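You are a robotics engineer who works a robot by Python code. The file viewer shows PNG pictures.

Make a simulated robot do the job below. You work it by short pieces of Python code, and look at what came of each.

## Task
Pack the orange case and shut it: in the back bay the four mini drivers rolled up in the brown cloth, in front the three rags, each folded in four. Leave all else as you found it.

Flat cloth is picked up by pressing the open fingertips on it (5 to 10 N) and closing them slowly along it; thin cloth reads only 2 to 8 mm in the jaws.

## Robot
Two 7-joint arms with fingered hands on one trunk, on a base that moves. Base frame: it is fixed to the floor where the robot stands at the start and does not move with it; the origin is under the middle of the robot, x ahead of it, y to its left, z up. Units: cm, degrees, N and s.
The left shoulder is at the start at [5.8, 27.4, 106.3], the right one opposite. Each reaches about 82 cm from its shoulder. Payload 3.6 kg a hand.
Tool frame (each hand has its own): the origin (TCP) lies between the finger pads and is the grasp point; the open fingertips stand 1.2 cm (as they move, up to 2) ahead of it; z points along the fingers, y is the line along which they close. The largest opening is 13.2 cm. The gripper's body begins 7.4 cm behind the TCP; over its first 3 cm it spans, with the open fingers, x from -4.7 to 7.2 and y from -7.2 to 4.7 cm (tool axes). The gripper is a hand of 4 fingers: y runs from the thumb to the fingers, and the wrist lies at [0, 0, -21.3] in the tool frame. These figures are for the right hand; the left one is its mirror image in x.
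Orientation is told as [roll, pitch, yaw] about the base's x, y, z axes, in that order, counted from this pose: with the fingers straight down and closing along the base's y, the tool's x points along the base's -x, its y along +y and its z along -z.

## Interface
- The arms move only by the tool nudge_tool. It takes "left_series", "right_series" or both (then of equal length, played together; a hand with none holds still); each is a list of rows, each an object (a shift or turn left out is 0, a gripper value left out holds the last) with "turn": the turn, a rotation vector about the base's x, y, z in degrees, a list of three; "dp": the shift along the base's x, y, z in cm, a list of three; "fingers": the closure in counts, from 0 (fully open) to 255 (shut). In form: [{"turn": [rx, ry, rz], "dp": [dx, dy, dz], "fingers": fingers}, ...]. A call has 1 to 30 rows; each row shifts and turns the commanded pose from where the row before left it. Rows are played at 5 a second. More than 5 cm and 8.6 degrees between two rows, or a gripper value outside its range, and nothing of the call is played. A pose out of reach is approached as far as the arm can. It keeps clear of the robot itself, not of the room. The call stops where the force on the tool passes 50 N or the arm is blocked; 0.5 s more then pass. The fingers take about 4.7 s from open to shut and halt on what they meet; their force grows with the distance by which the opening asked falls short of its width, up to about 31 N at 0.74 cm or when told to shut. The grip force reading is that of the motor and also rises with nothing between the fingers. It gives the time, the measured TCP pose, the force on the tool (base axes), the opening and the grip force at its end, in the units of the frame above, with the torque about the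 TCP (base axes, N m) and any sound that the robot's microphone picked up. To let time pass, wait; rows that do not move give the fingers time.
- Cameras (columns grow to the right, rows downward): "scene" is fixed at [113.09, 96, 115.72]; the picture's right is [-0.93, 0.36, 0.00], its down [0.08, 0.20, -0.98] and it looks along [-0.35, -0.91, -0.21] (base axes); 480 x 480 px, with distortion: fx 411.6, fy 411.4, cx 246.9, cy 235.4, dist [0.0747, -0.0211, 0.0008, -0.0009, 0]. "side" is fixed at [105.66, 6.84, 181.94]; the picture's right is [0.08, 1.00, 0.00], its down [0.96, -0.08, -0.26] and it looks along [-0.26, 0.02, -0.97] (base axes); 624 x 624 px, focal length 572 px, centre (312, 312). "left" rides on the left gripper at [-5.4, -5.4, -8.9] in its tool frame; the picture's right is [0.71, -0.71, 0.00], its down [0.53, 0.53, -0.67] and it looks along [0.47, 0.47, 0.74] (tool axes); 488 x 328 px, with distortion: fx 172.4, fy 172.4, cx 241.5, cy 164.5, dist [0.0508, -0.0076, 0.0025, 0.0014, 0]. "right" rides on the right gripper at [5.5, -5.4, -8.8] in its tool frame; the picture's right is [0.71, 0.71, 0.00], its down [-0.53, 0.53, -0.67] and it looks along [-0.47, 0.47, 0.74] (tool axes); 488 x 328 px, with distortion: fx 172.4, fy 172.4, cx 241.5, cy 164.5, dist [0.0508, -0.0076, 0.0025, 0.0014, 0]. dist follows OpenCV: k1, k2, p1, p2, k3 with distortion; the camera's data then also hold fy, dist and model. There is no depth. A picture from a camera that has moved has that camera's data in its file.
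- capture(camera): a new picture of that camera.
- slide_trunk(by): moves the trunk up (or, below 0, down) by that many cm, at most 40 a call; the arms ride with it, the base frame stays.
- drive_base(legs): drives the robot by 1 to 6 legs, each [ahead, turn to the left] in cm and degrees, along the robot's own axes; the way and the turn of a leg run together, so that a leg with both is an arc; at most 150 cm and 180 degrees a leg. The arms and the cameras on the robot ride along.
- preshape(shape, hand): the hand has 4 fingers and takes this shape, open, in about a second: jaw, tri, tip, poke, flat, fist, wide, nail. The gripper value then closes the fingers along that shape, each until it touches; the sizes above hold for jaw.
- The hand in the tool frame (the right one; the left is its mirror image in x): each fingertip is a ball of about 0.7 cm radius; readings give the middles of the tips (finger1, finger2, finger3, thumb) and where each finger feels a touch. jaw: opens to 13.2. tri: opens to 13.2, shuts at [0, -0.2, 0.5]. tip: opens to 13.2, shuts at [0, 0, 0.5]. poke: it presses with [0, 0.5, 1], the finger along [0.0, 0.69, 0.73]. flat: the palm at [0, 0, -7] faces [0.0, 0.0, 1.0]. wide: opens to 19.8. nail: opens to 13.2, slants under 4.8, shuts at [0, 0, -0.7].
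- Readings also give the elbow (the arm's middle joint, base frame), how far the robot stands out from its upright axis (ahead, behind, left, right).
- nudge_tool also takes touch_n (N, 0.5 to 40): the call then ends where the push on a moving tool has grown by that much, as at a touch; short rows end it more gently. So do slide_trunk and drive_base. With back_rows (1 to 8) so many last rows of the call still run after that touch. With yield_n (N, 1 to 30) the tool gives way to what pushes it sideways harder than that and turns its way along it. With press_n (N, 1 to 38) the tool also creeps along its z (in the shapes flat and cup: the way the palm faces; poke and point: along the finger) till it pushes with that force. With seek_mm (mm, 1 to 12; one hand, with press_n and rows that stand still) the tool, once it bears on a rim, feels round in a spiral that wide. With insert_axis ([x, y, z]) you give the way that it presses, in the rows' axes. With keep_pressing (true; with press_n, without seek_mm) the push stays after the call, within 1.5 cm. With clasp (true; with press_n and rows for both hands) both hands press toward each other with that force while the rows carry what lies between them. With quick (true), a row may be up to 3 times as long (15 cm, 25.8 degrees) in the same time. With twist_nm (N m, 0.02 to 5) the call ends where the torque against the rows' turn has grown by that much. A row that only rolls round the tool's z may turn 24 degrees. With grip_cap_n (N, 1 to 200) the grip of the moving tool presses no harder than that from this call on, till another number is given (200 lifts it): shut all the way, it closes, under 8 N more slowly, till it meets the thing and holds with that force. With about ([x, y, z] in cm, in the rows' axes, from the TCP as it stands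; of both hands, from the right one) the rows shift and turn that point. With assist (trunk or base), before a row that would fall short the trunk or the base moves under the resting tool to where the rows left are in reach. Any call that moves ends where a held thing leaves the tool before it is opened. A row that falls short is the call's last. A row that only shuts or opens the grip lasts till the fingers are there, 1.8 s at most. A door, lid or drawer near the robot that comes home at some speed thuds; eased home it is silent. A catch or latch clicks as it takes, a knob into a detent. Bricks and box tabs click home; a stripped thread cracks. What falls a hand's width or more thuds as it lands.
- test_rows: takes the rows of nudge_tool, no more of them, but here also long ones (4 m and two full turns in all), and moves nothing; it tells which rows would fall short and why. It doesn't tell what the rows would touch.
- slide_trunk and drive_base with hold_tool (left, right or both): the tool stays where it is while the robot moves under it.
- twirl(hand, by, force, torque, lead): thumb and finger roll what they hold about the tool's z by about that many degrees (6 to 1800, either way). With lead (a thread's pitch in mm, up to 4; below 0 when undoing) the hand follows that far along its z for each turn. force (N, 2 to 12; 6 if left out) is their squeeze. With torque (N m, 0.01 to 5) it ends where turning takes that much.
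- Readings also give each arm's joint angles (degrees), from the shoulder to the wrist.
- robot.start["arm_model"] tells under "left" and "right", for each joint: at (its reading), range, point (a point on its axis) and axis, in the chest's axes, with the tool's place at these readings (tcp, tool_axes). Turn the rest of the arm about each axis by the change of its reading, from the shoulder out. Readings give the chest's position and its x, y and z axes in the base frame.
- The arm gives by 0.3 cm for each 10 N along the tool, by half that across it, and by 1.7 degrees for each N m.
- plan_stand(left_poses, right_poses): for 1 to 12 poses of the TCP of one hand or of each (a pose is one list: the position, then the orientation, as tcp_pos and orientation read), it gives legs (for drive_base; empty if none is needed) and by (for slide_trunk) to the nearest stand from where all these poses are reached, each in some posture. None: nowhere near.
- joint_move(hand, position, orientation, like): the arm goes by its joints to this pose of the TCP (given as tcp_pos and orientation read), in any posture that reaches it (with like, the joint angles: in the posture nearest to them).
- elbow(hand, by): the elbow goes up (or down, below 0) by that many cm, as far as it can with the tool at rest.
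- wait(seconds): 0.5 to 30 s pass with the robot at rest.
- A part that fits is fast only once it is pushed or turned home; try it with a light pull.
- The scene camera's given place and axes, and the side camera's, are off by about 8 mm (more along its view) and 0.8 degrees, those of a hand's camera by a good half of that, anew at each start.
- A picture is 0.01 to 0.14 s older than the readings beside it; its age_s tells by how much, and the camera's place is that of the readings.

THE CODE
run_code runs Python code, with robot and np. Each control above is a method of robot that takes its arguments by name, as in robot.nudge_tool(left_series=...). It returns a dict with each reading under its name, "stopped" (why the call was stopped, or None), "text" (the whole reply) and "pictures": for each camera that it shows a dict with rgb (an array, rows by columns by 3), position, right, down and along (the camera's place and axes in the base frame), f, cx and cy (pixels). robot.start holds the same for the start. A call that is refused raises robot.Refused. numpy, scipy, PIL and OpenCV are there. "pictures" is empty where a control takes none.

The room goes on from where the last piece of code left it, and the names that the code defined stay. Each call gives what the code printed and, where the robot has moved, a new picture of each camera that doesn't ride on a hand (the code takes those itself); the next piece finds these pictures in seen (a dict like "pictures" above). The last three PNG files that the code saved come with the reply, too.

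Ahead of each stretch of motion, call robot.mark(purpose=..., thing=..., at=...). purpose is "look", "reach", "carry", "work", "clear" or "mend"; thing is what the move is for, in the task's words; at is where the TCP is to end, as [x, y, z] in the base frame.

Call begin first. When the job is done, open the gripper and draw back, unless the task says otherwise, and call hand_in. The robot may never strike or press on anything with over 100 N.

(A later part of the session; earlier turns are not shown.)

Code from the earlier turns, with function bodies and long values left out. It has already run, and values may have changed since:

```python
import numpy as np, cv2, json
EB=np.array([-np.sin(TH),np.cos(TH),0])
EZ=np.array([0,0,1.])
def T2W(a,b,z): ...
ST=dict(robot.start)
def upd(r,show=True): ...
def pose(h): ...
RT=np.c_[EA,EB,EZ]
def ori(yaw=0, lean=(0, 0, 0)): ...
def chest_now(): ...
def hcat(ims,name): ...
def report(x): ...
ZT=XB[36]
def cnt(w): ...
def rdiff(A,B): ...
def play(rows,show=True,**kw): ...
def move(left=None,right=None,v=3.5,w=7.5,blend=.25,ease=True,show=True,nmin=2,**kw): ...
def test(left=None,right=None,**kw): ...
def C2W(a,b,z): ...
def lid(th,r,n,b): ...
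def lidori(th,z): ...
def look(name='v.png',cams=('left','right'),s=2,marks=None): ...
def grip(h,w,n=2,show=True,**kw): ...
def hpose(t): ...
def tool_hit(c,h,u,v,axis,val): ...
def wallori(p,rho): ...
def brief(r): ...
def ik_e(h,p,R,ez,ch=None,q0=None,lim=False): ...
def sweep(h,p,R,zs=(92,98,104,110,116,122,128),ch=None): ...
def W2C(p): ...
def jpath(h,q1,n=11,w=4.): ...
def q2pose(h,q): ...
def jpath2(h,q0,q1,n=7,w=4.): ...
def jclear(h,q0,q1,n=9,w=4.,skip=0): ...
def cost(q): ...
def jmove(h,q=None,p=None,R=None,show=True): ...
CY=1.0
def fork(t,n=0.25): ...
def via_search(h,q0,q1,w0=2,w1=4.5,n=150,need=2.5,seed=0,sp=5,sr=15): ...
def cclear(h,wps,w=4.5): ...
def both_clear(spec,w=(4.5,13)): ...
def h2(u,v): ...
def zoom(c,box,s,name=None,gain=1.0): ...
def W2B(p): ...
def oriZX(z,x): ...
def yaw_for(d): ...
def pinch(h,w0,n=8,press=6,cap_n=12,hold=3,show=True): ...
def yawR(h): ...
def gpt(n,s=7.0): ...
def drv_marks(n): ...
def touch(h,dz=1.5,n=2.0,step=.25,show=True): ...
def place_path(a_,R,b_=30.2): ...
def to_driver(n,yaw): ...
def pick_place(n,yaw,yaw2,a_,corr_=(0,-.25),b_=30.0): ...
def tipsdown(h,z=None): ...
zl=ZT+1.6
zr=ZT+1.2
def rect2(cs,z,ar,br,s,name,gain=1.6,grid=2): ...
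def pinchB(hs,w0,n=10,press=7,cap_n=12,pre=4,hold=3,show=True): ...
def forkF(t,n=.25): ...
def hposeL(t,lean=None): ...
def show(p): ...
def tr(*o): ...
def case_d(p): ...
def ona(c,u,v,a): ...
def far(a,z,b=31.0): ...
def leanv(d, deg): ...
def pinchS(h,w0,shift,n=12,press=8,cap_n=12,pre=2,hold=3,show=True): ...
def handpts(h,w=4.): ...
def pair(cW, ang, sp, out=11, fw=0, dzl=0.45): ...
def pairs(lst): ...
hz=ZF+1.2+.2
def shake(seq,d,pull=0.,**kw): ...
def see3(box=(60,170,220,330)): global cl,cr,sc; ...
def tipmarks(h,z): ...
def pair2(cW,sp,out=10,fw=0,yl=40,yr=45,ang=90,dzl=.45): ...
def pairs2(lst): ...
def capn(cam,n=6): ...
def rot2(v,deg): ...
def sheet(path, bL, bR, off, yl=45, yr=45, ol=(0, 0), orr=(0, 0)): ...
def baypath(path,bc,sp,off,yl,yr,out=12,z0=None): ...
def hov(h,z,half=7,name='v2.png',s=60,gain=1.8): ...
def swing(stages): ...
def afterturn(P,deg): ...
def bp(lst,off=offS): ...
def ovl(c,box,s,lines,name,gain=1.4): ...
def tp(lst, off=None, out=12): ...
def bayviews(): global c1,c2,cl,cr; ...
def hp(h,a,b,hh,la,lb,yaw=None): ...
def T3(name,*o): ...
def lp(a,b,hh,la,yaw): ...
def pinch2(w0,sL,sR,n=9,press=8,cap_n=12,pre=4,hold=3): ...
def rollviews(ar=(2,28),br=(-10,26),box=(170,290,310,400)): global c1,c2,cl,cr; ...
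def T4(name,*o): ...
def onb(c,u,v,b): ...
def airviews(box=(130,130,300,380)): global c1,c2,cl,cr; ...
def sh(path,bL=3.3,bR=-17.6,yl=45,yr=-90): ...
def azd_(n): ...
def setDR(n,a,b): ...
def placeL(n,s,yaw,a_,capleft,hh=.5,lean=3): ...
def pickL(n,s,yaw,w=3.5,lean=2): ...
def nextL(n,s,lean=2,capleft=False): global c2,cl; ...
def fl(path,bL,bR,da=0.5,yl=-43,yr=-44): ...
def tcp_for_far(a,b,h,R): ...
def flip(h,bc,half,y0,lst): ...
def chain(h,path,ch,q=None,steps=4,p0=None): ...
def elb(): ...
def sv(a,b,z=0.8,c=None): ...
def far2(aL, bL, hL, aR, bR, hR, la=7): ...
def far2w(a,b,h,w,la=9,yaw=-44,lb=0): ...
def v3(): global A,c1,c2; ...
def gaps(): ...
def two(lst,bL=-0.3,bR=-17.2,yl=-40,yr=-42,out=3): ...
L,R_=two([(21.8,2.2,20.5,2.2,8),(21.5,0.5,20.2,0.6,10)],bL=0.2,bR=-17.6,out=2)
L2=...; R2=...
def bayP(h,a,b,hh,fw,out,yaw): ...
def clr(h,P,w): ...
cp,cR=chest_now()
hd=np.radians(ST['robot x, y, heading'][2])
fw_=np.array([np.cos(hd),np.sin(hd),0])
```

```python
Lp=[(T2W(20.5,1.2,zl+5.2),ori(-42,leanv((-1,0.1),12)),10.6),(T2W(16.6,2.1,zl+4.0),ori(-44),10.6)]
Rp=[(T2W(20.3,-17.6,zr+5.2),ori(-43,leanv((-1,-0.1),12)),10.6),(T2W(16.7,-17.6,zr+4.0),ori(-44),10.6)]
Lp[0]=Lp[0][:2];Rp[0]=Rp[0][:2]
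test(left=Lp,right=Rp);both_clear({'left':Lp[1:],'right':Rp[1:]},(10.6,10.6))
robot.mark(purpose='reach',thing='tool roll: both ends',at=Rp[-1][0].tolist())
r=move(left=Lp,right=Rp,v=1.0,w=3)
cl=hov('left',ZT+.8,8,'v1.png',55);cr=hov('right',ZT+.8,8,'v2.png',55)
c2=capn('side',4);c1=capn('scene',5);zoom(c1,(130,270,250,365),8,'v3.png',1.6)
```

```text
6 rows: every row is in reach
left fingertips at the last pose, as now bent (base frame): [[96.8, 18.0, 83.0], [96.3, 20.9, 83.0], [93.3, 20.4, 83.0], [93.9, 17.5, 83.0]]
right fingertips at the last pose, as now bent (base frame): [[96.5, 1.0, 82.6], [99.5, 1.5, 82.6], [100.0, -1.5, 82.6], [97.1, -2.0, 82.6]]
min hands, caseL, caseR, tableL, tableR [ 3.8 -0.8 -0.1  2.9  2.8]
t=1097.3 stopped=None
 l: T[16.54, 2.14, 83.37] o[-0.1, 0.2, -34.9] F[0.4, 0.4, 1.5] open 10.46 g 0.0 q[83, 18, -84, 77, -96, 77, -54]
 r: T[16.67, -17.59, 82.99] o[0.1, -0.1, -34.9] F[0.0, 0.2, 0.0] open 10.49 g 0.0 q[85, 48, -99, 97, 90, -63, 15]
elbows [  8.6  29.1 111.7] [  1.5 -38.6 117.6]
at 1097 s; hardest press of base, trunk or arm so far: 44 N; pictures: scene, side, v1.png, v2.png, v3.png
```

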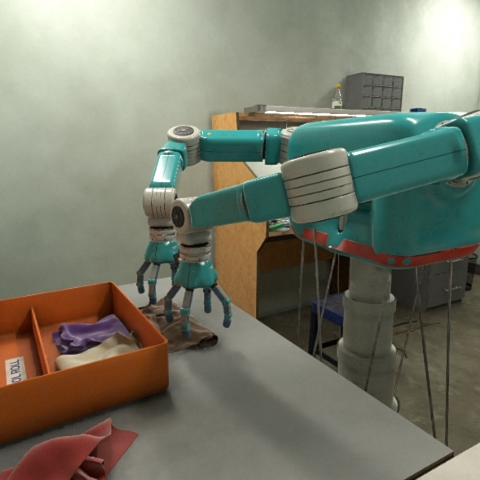

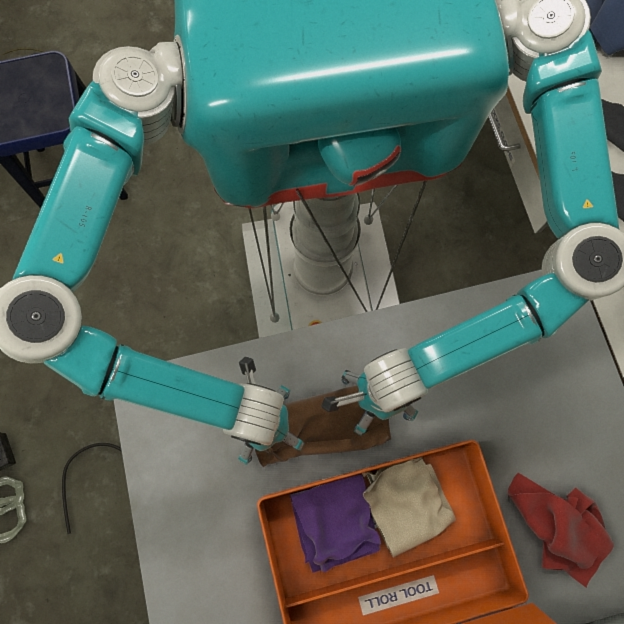

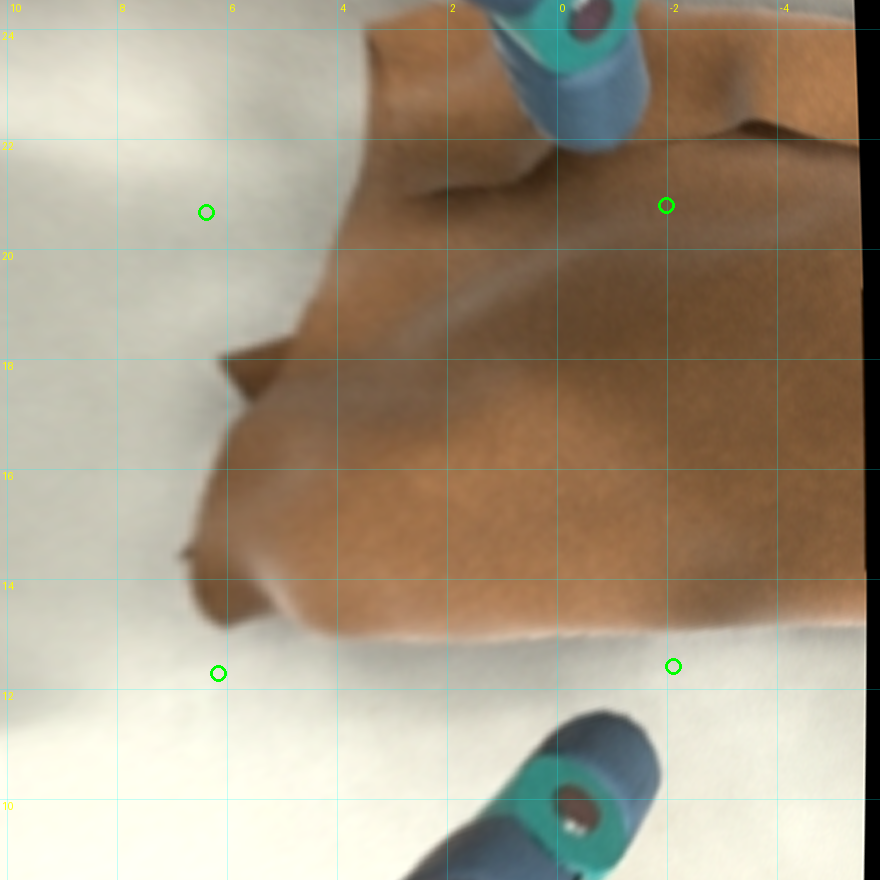

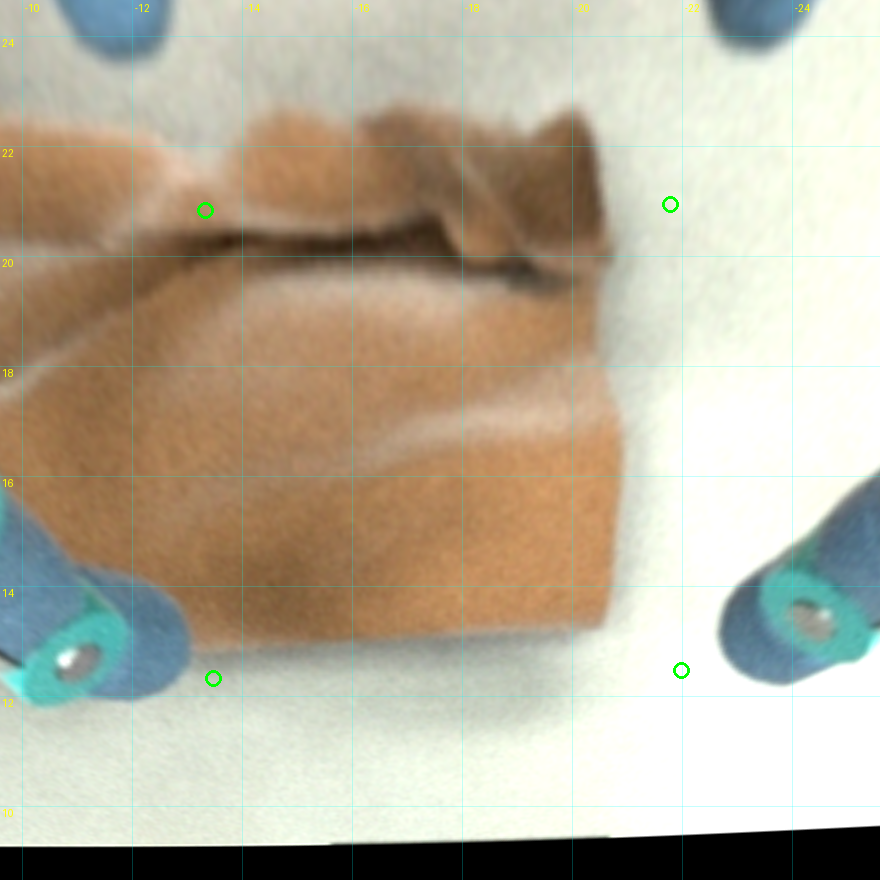

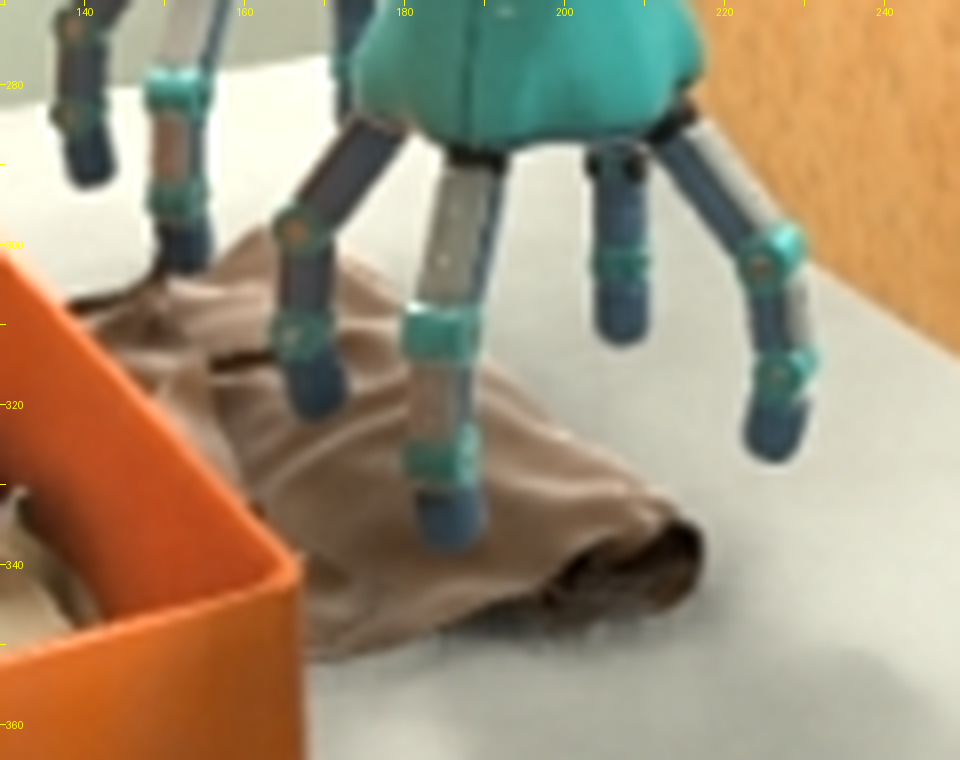

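```python
r=move(left=[(T2W(16.0,3.5,zl+1.8),ori(-44)),(T2W(16.0,3.5,zl+0.15),ori(-44))],right=[(T2W(16.3,-19.3,zr+1.8),ori(-44)),(T2W(16.3,-19.3,zr+0.2),ori(-44))],v=1.0,touch_n=6)
r=pinch2(10.5,(-0.1,-1.2),(0.1,1.7),n=20,press=7,cap_n=18,pre=3,hold=5)
gaps();rollviews((6,30),(-26,10),(130,270,240,360))
```

```text
t=1099.9 stopped=None
 l: T[16.04, 3.49, 79.63] o[0.0, 0.2, -34.8] F[0.5, 0.5, 1.8] open 10.46 g 0.1 q[79, 18, -87, 78, -99, 74, -54]
 r: T[16.31, -19.29, 79.24] o[-0.4, -0.2, -34.8] F[-0.1, 0.4, 0.0] open 10.49 g 0.0 q[81, 48, -100, 95, 87, -60, 14]
elbows [  8.4  30.  109.7] [  1.2 -39.1 115.4]
t=1101.6 stopped=stopped in row 5 (right hand): the held thing left the tool; the commanded pose is now the measured one
 l: T[16.13, 3.25, 79.56] o[0.3, -0.1, -35.0] F[0.6, 0.5, 2.5] open 9.36 g 0.1 q[79, 18, -87, 78, -99, 74, -54]
 r: T[16.57, -19.08, 78.92] o[0.2, -0.1, -34.7] F[0.1, 0.5, 0.2] open 9.32 g 0.0 q[81, 48, -100, 94, 87, -60, 14]
  left_touch: [None, [0.13, 5.82, 1.17], None, None]
  right_touch: [None, None, [-5.55, -0.32, 1.34], None]
  stopped in row 5 (right hand): the held thing left the tool; the commanded pose is now the measured one
elbows [  8.3  29.8 109.7] [  1.3 -39.  115.1]
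left opposite tips 11.35 10.9 open 9.36
right opposite tips 10.9 11.72 open 9.32
at 1102 s; hardest press of base, trunk or arm so far: 44 N; pictures: scene, side, v1.png, v2.png, v3.png
```

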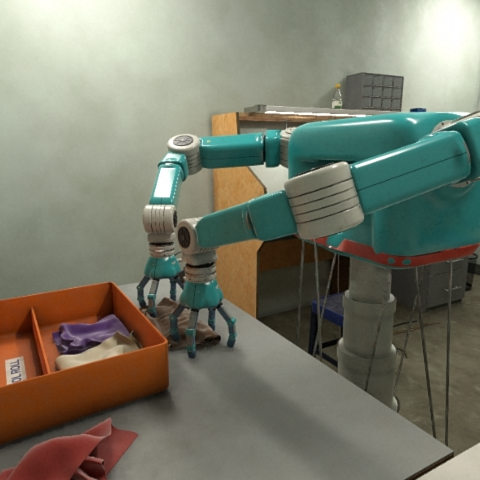

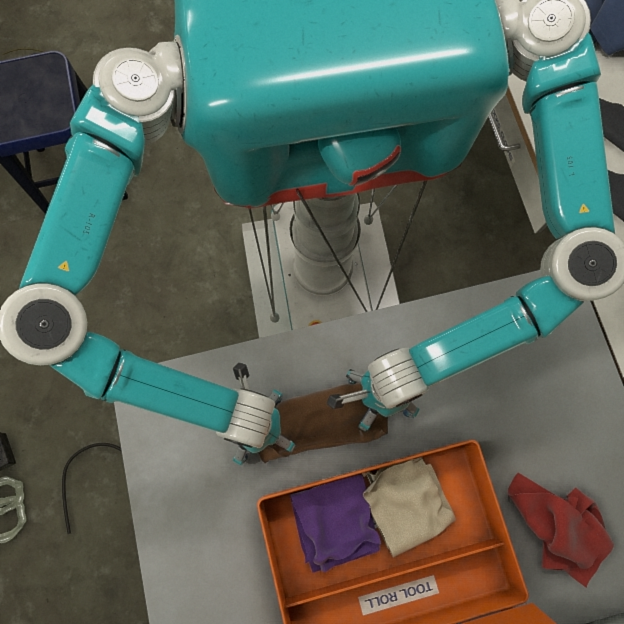

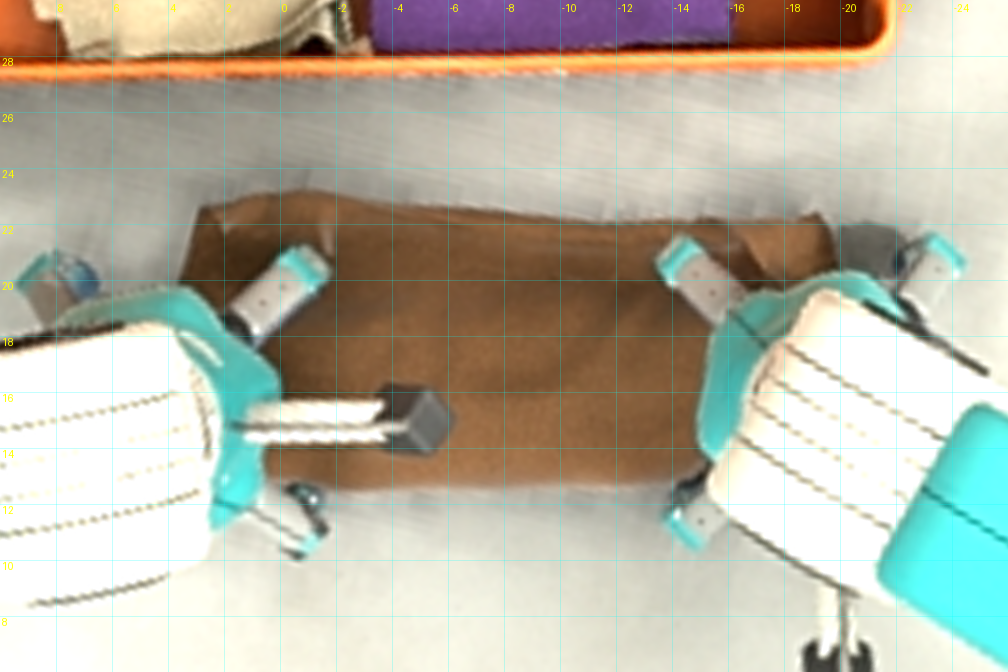

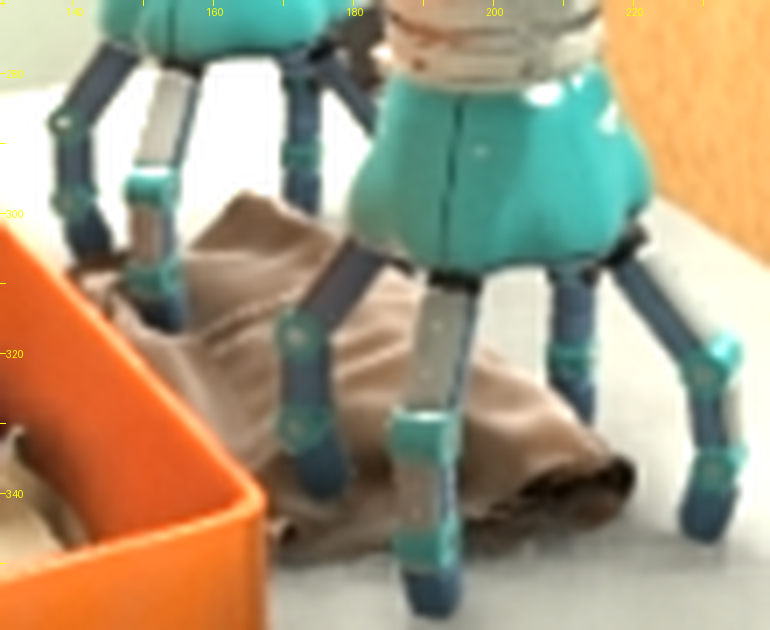

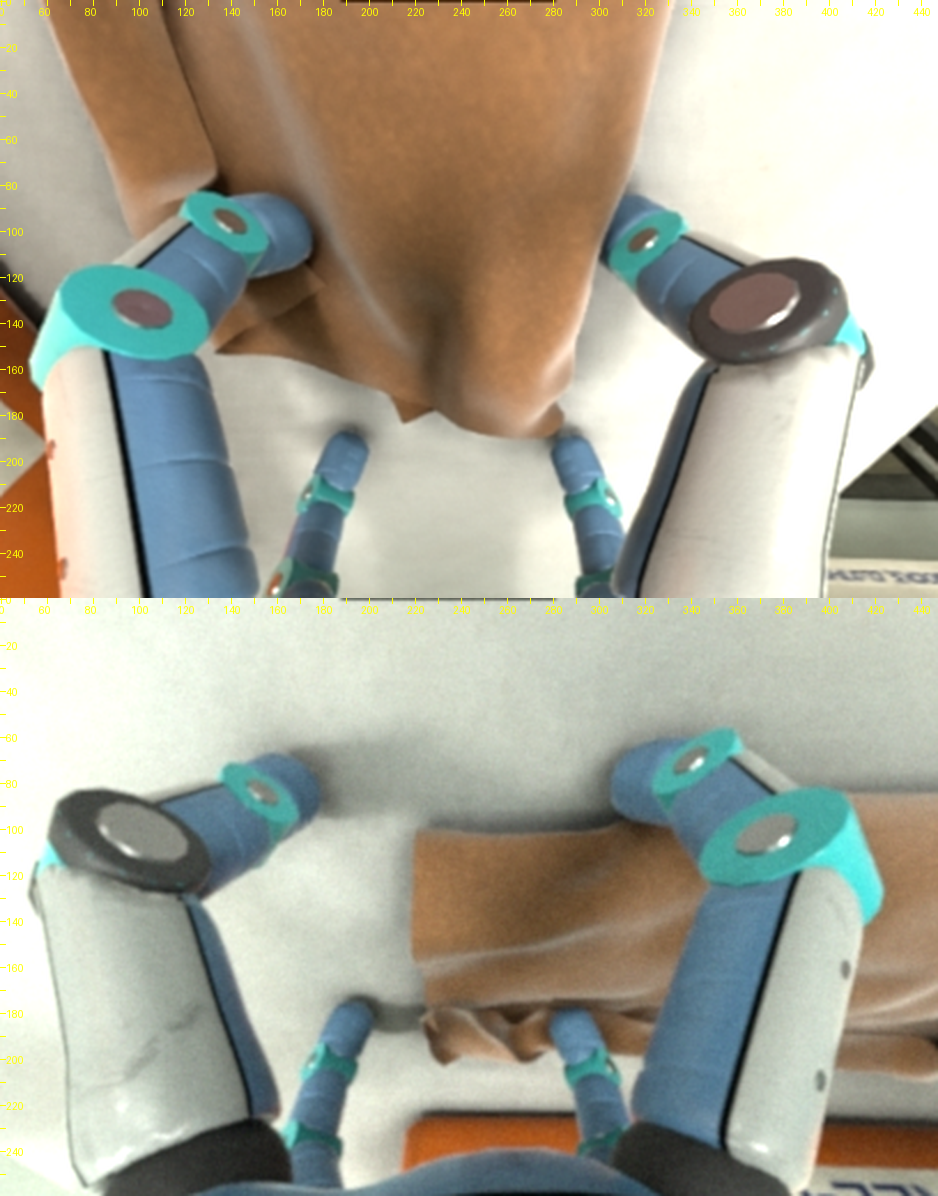

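```python
r=pinch2(9.3,(-0.1,-1.0),(-0.1,1.5),n=18,press=6,cap_n=18,pre=0,hold=5)
gaps();print(r['stopped'])
```

```text
t=1104.3 stopped=stopped in row 2 (right hand): the held thing left the tool; the commanded pose is now the measured one
 l: T[16.04, 3.01, 79.58] o[0.3, -0.1, -35.0] F[0.4, 0.5, 1.5] open 8.86 g 0.1 q[79, 18, -87, 77, -99, 74, -54]
 r: T[16.59, -18.92, 78.92] o[0.5, -0.3, -34.7] F[0.1, -0.3, 6.5] open 8.58 g 0.0 q[81, 48, -100, 94, 87, -59, 14]
  right_touch: [[4.86, -0.17, 1.23], None, [-4.99, -0.31, 1.31], None]
  stopped in row 2 (right hand): the held thing left the tool; the commanded pose is now the measured one
elbows [  8.3  29.6 109.6] [  1.3 -38.9 115. ]
left opposite tips 10.74 9.83 open 8.86
right opposite tips 9.4 10.59 open 8.58
stopped in row 2 (right hand): the held thing left the tool; the commanded pose is now the measured one
at 1105 s; hardest press of base, trunk or arm so far: 44 N; pictures: scene, side
```

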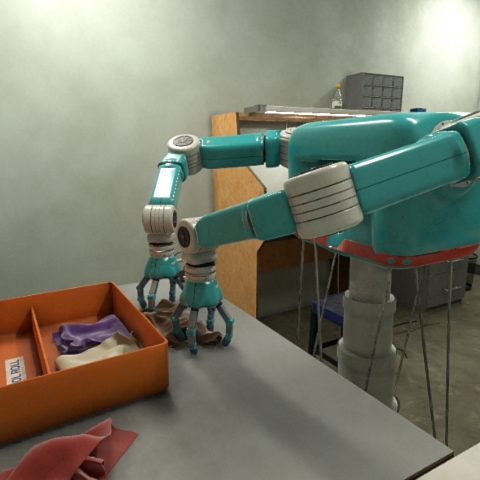

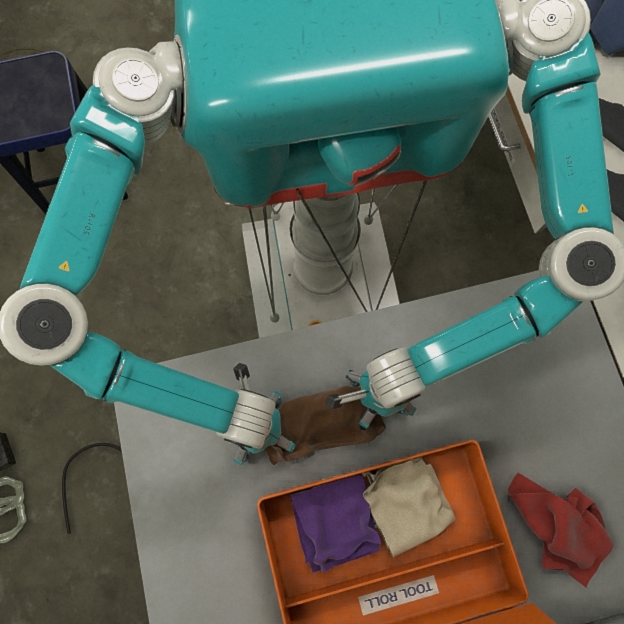

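```python
print('\n'.join(l for l in ST['text'].split('\n') if 'finger' in l or 'touch' in l or 'sound' in l))
rollviews((6,30),(-26,10),(130,270,240,360))
```

```text
left_fingertips: [[-5.08, -0.01, 0.48], [0.0, 5.11, 0.5], [5.66, -0.04, 0.5], [0.05, -4.72, 0.5]]
right_fingertips: [[4.64, 0.05, 0.55], [-0.01, 5.04, 0.54], [-4.76, 0.03, 0.46], [0.09, -5.55, 0.55]]
right_touch: [[4.86, -0.17, 1.23], -, [-4.99, -0.31, 1.31], -]
at 1106 s; hardest press of base, trunk or arm so far: 44 N; pictures: v1.png, v2.png, v3.png
```

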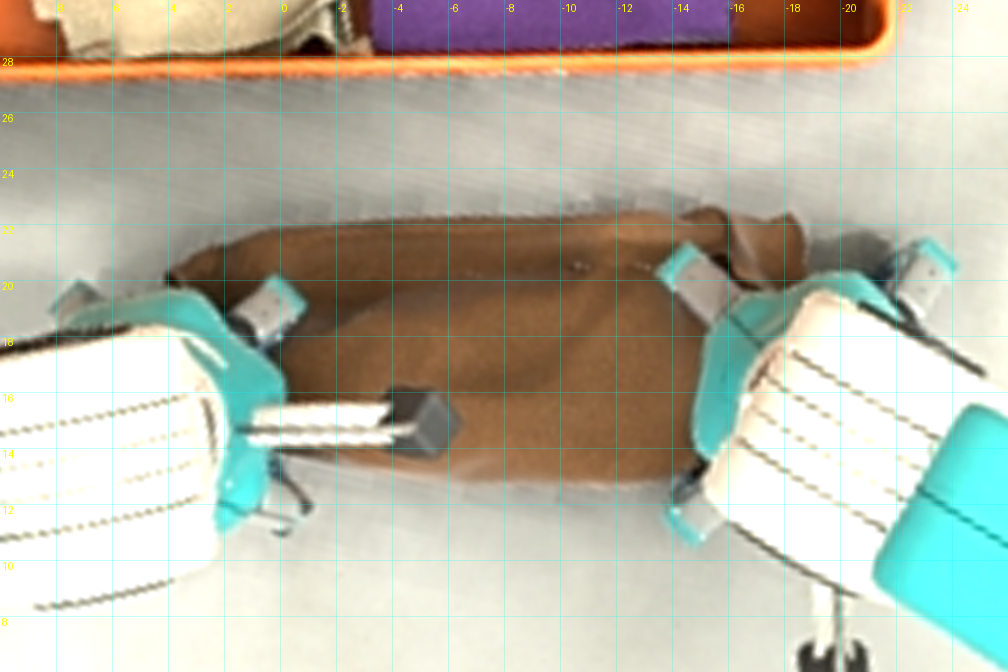

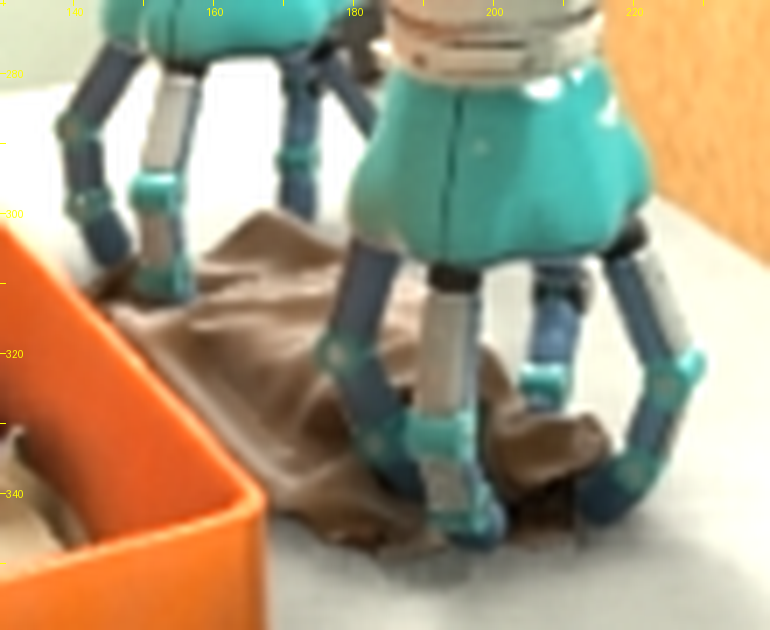

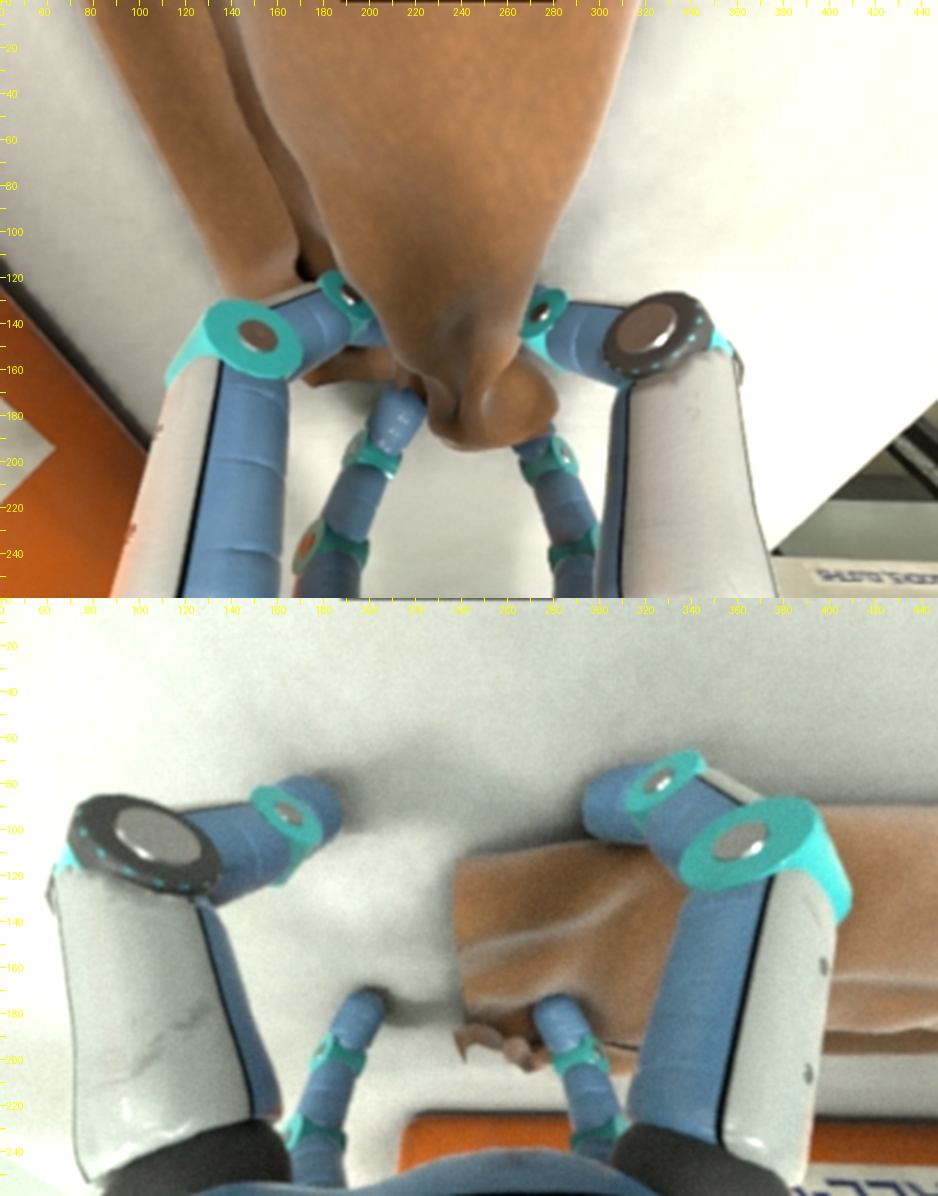

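```python
r=upd(robot.wait(seconds=0.5));gaps()
print(r['left_fingertips'],r['right_fingertips'])
cr=hov('right',ZT+.8,8,'v2.png',55);cl=capn('left',3);zoom(cl,(120,60,360,240),4.5,'v1.png',1.8)
```

```text
t=1106.5 stopped=None
 l: T[16.04, 3.04, 79.67] o[0.2, -0.2, -35.0] F[0.4, 0.6, 2.9] open 3.86 g 0.6 q[79, 18, -87, 77, -99, 74, -54]
 r: T[16.51, -18.85, 78.93] o[0.4, -0.2, -34.7] F[-0.6, 0.5, 6.9] open 8.26 g 0.0 q[81, 48, -100, 94, 87, -59, 14]
  left_mean force: [0.5, 0.68, 3.0]
  right_mean force: [-0.7, 0.49, 6.48]
  right_touch: [[5.03, -0.27, 1.14], None, [-4.87, -0.2, 1.35], None]
elbows [  8.3  29.6 109.7] [  1.3 -38.9 115. ]
left opposite tips 5.29 4.82 open 3.86
right opposite tips 9.66 9.53 open 8.26
[[-2.41, -0.09, 0.48], [0.01, 2.34, 0.41], [2.88, -0.05, 0.35], [-0.02, -2.48, 0.48]] [[4.91, 0.0, 0.47], [-0.01, 4.79, 0.44], [-4.75, -0.04, 0.46], [-0.03, -4.74, 0.51]]
at 1107 s; hardest press of base, trunk or arm so far: 44 N; pictures: scene, side, v2.png, v1.png
```

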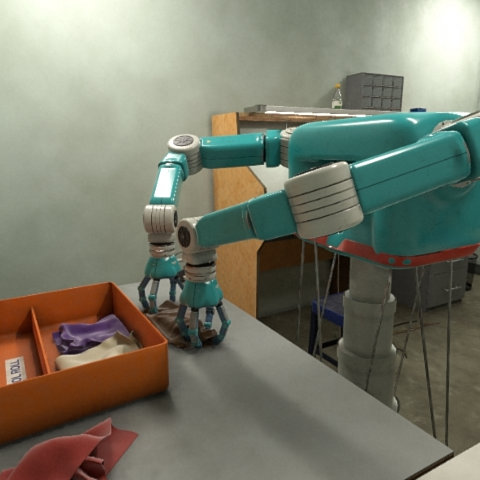

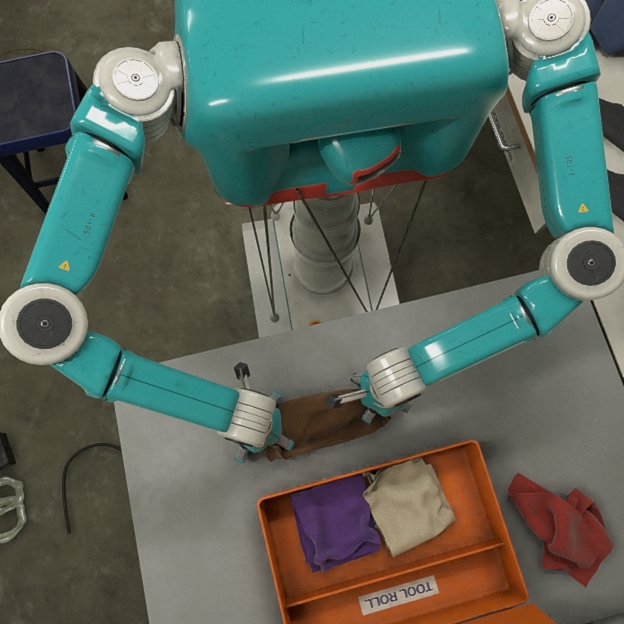

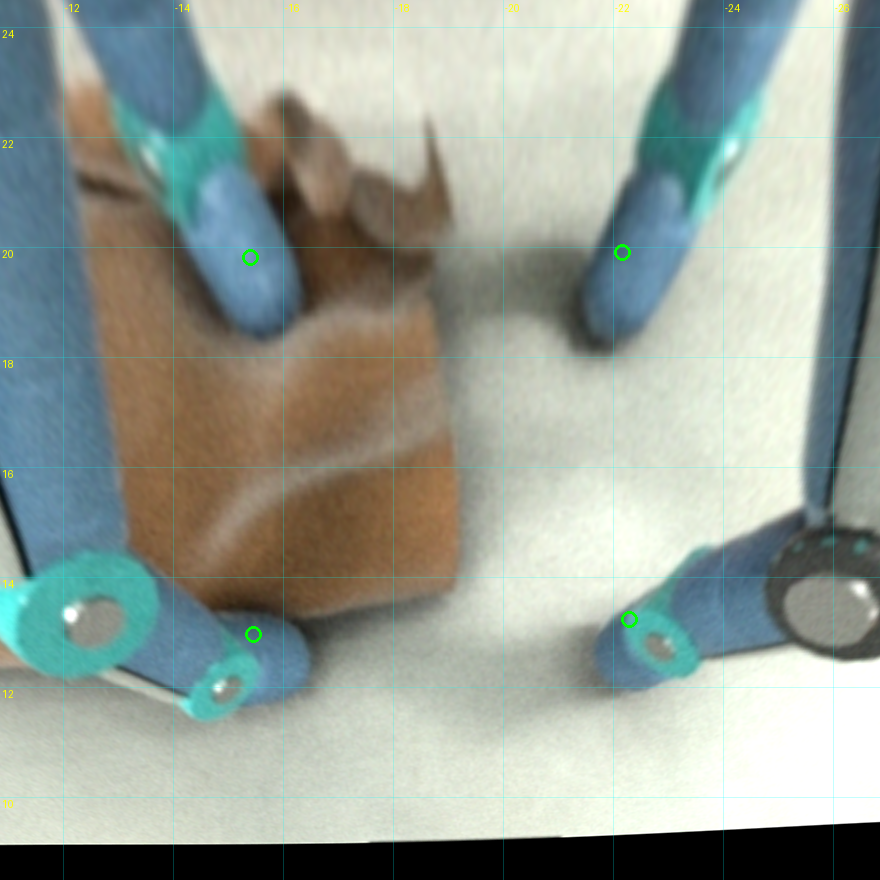

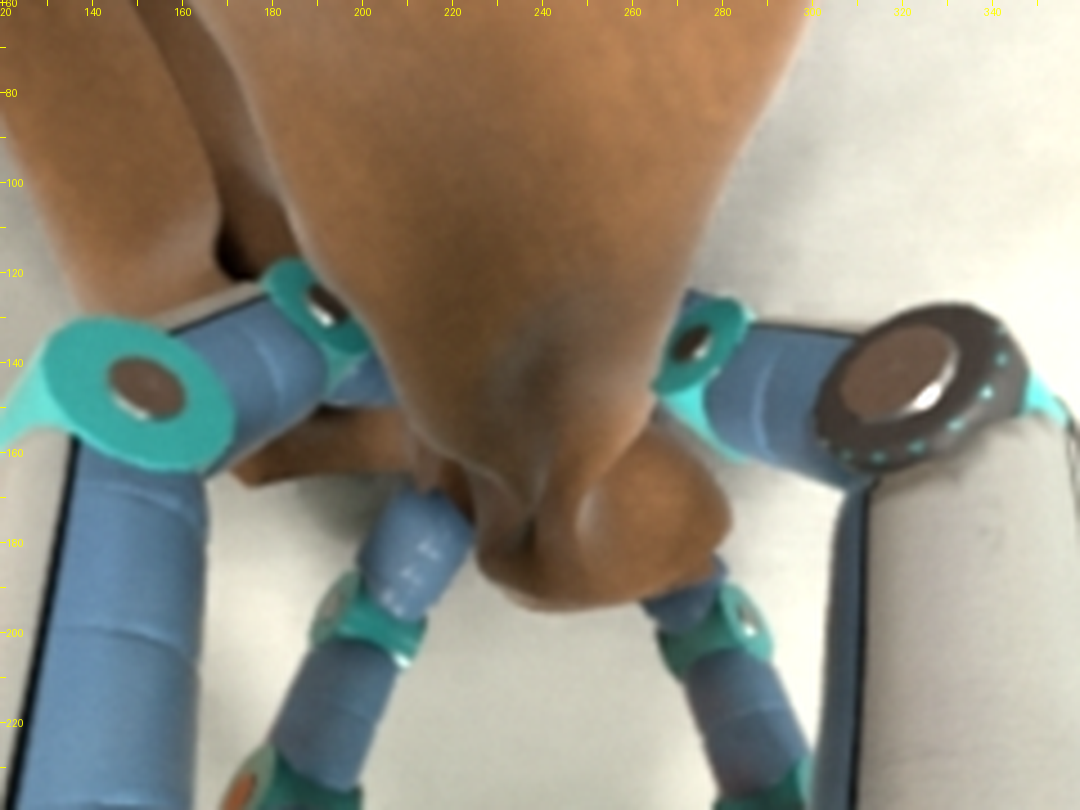

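```python
def closerows(w0,s,n,dz0=0,dz1=0,hold=4,nn=None):
    d_=RT@np.array([s[0],s[1],0.]);rows=[]
    for k in range(n):
        dp=(d_/(n-2) if 1<=k<n-1 else np.zeros(3))+EZ*(dz0 if k==0 else 0)+EZ*(dz1/4 if k>=n-4 else 0)
        rows.append({'dp':dp.tolist(),'fingers':cnt(w0*(1-(k+1)/n))})
    return rows+[{'dp':[0,0,0]}]*hold
r=upd(robot.nudge_tool(left_series=closerows(3.8,(0,-0.9),17,0,0.15),right_series=closerows(8.2,(-0.1,2.6),17,0.2,0.2),grip_cap_n=18))
gaps();print(r['stopped'])
rollviews((6,30),(-26,10),(130,270,240,360))
```

```text
t=1111.9 stopped=None
 l: T[16.12, 2.15, 79.71] o[0.3, -0.2, -35.0] F[0.2, 0.9, 2.0] open 1.75 g 18.3 q[80, 16, -87, 75, -99, 74, -54]
 r: T[16.48, -16.28, 79.19] o[0.4, -0.3, -34.7] F[0.1, 0.1, 4.2] open 0.0 g 18.1 q[81, 44, -99, 94, 86, -61, 17]
  left_mean force: [0.33, 0.9, 2.02]
  right_mean force: [0.14, 0.13, 4.16]
elbows [  8.1  28.7 109.6] [  2.1 -37.3 114.8]
left opposite tips 2.05 1.67 open 1.75
right opposite tips 1.75 1.39 open 0.0
None
at 1112 s; hardest press of base, trunk or arm so far: 44 N; pictures: scene, side, v1.png, v2.png, v3.png
```

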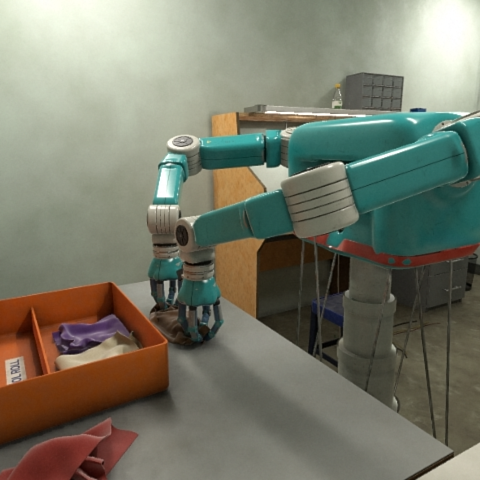

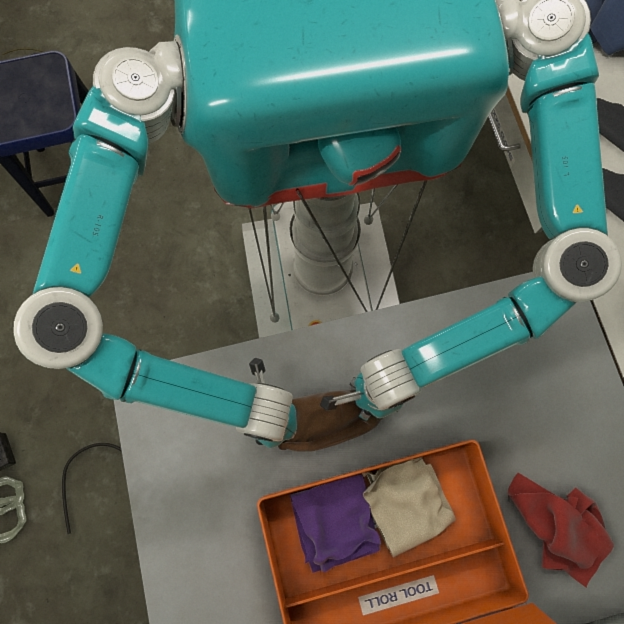

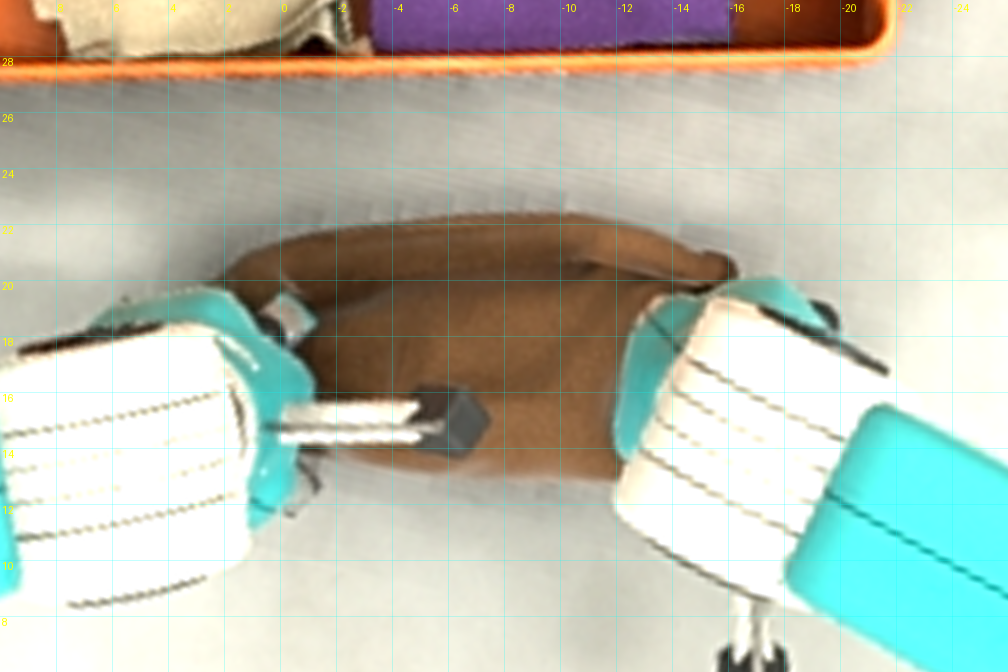

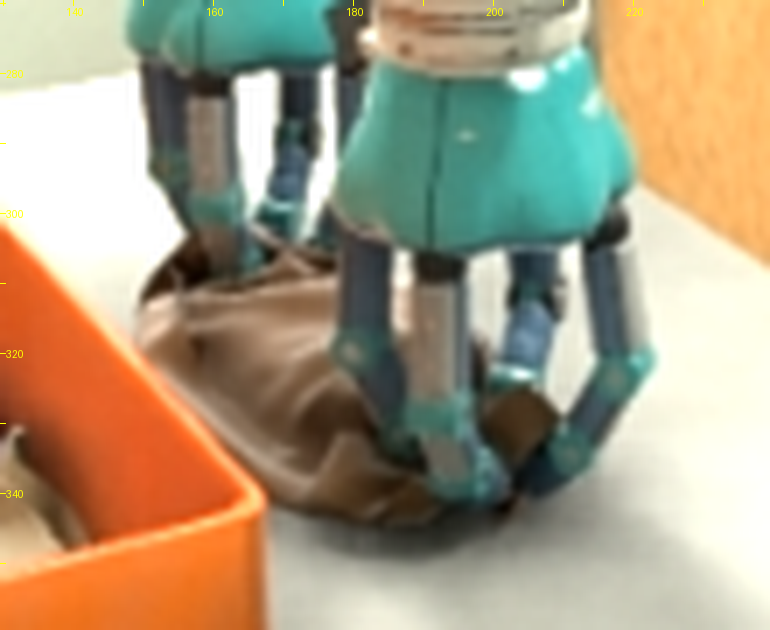

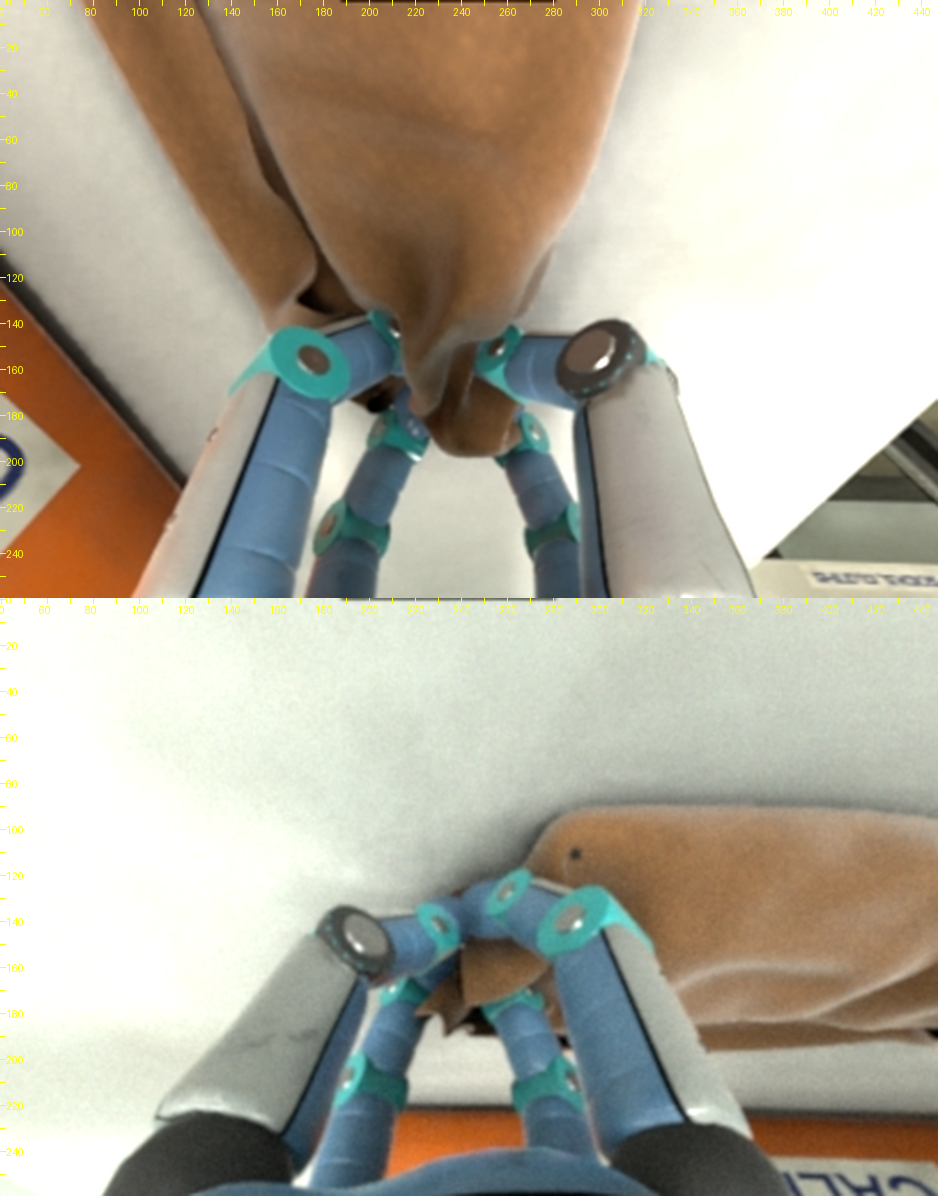

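```python
zoom(cr,(180,80,340,200),7,'v1.png',1.8);zoom(c1,(140,290,200,330),16,'v2.png',1.8)
print(ST['right_fingertips'],ST['left_fingertips'])
```

```text
[[1.04, 0.04, 0.61], [0.03, 1.06, 0.66], [-0.71, 0.04, 0.73], [-0.05, -0.32, 0.55]] [[-0.96, 0.08, 0.24], [-0.09, 0.7, 0.16], [1.09, 0.02, 0.23], [-0.01, -0.97, 0.26]]
at 1112 s; hardest press of base, trunk or arm so far: 44 N; pictures: v1.png, v2.png
```

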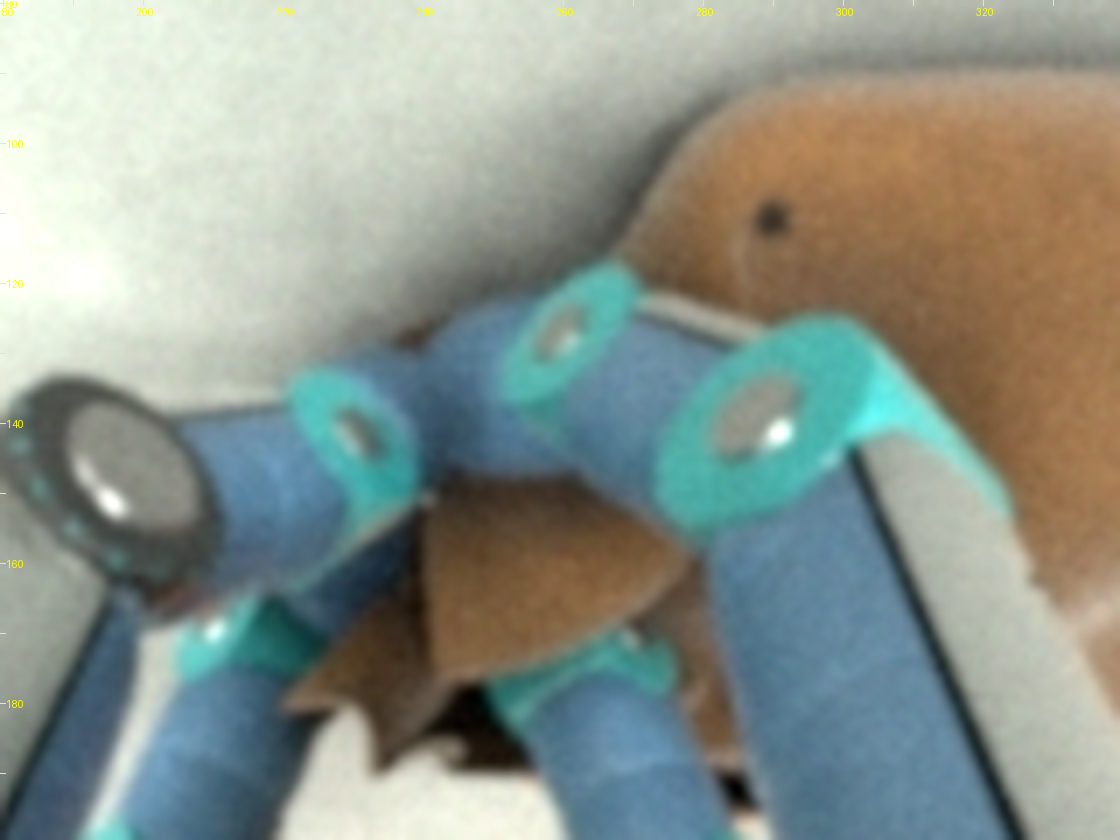

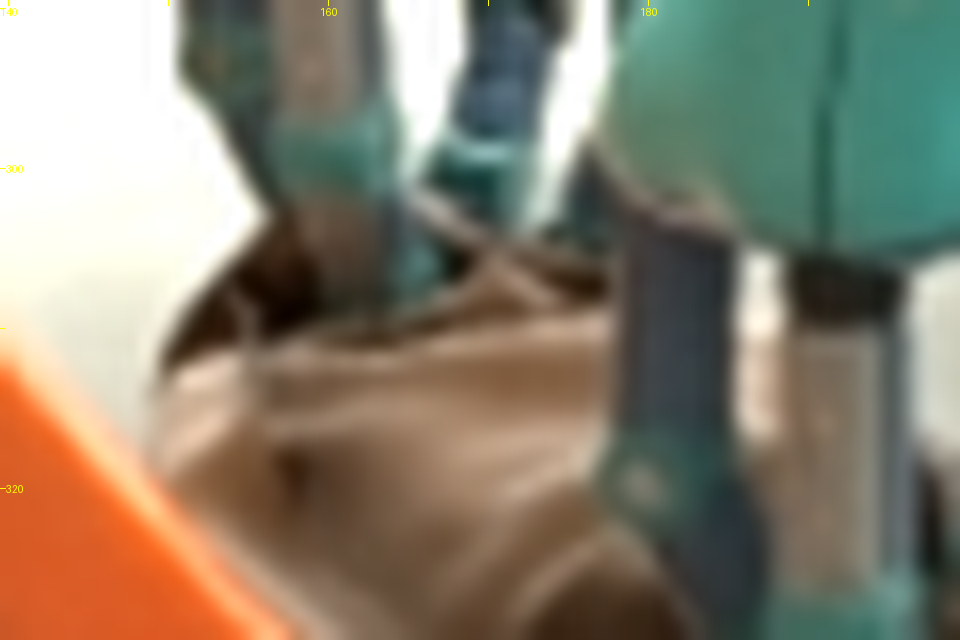

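```python
pl,Rl=pose('left');pr,Rr=pose('right')
robot.mark(purpose='carry',thing='tool roll to the back bay',at=C2W(20.5,-10.5,hz+3.2).tolist())
r=move(left=[(pl+EZ*3-EB*0.3,Rl)],right=[(pr+EZ*3+EB*0.3,Rr)],v=0.5)
gaps();print(r['left_force'],r['right_force'])
rollviews((6,30),(-26,10),(130,270,240,360))
```

```text
t=1114.0 stopped=None
 l: T[16.11, 1.76, 82.73] o[0.3, -0.2, -35.0] F[0.7, 0.8, 1.0] open 1.68 g 17.8 q[82, 17, -85, 78, -97, 76, -53]
 r: T[16.42, -16.1, 82.02] o[0.2, -0.2, -34.7] F[-0.1, 0.3, -0.7] open 0.0 g 17.8 q[84, 46, -98, 96, 88, -63, 17]
elbows [  8.6  28.8 111.4] [  2.  -37.8 116.4]
left opposite tips 2.05 1.67 open 1.68
right opposite tips 1.75 1.34 open 0.0
[0.7, 0.8, 1.0] [-0.1, 0.3, -0.7]
at 1114 s; hardest press of base, trunk or arm so far: 44 N; pictures: scene, side, v1.png, v2.png, v3.png
```

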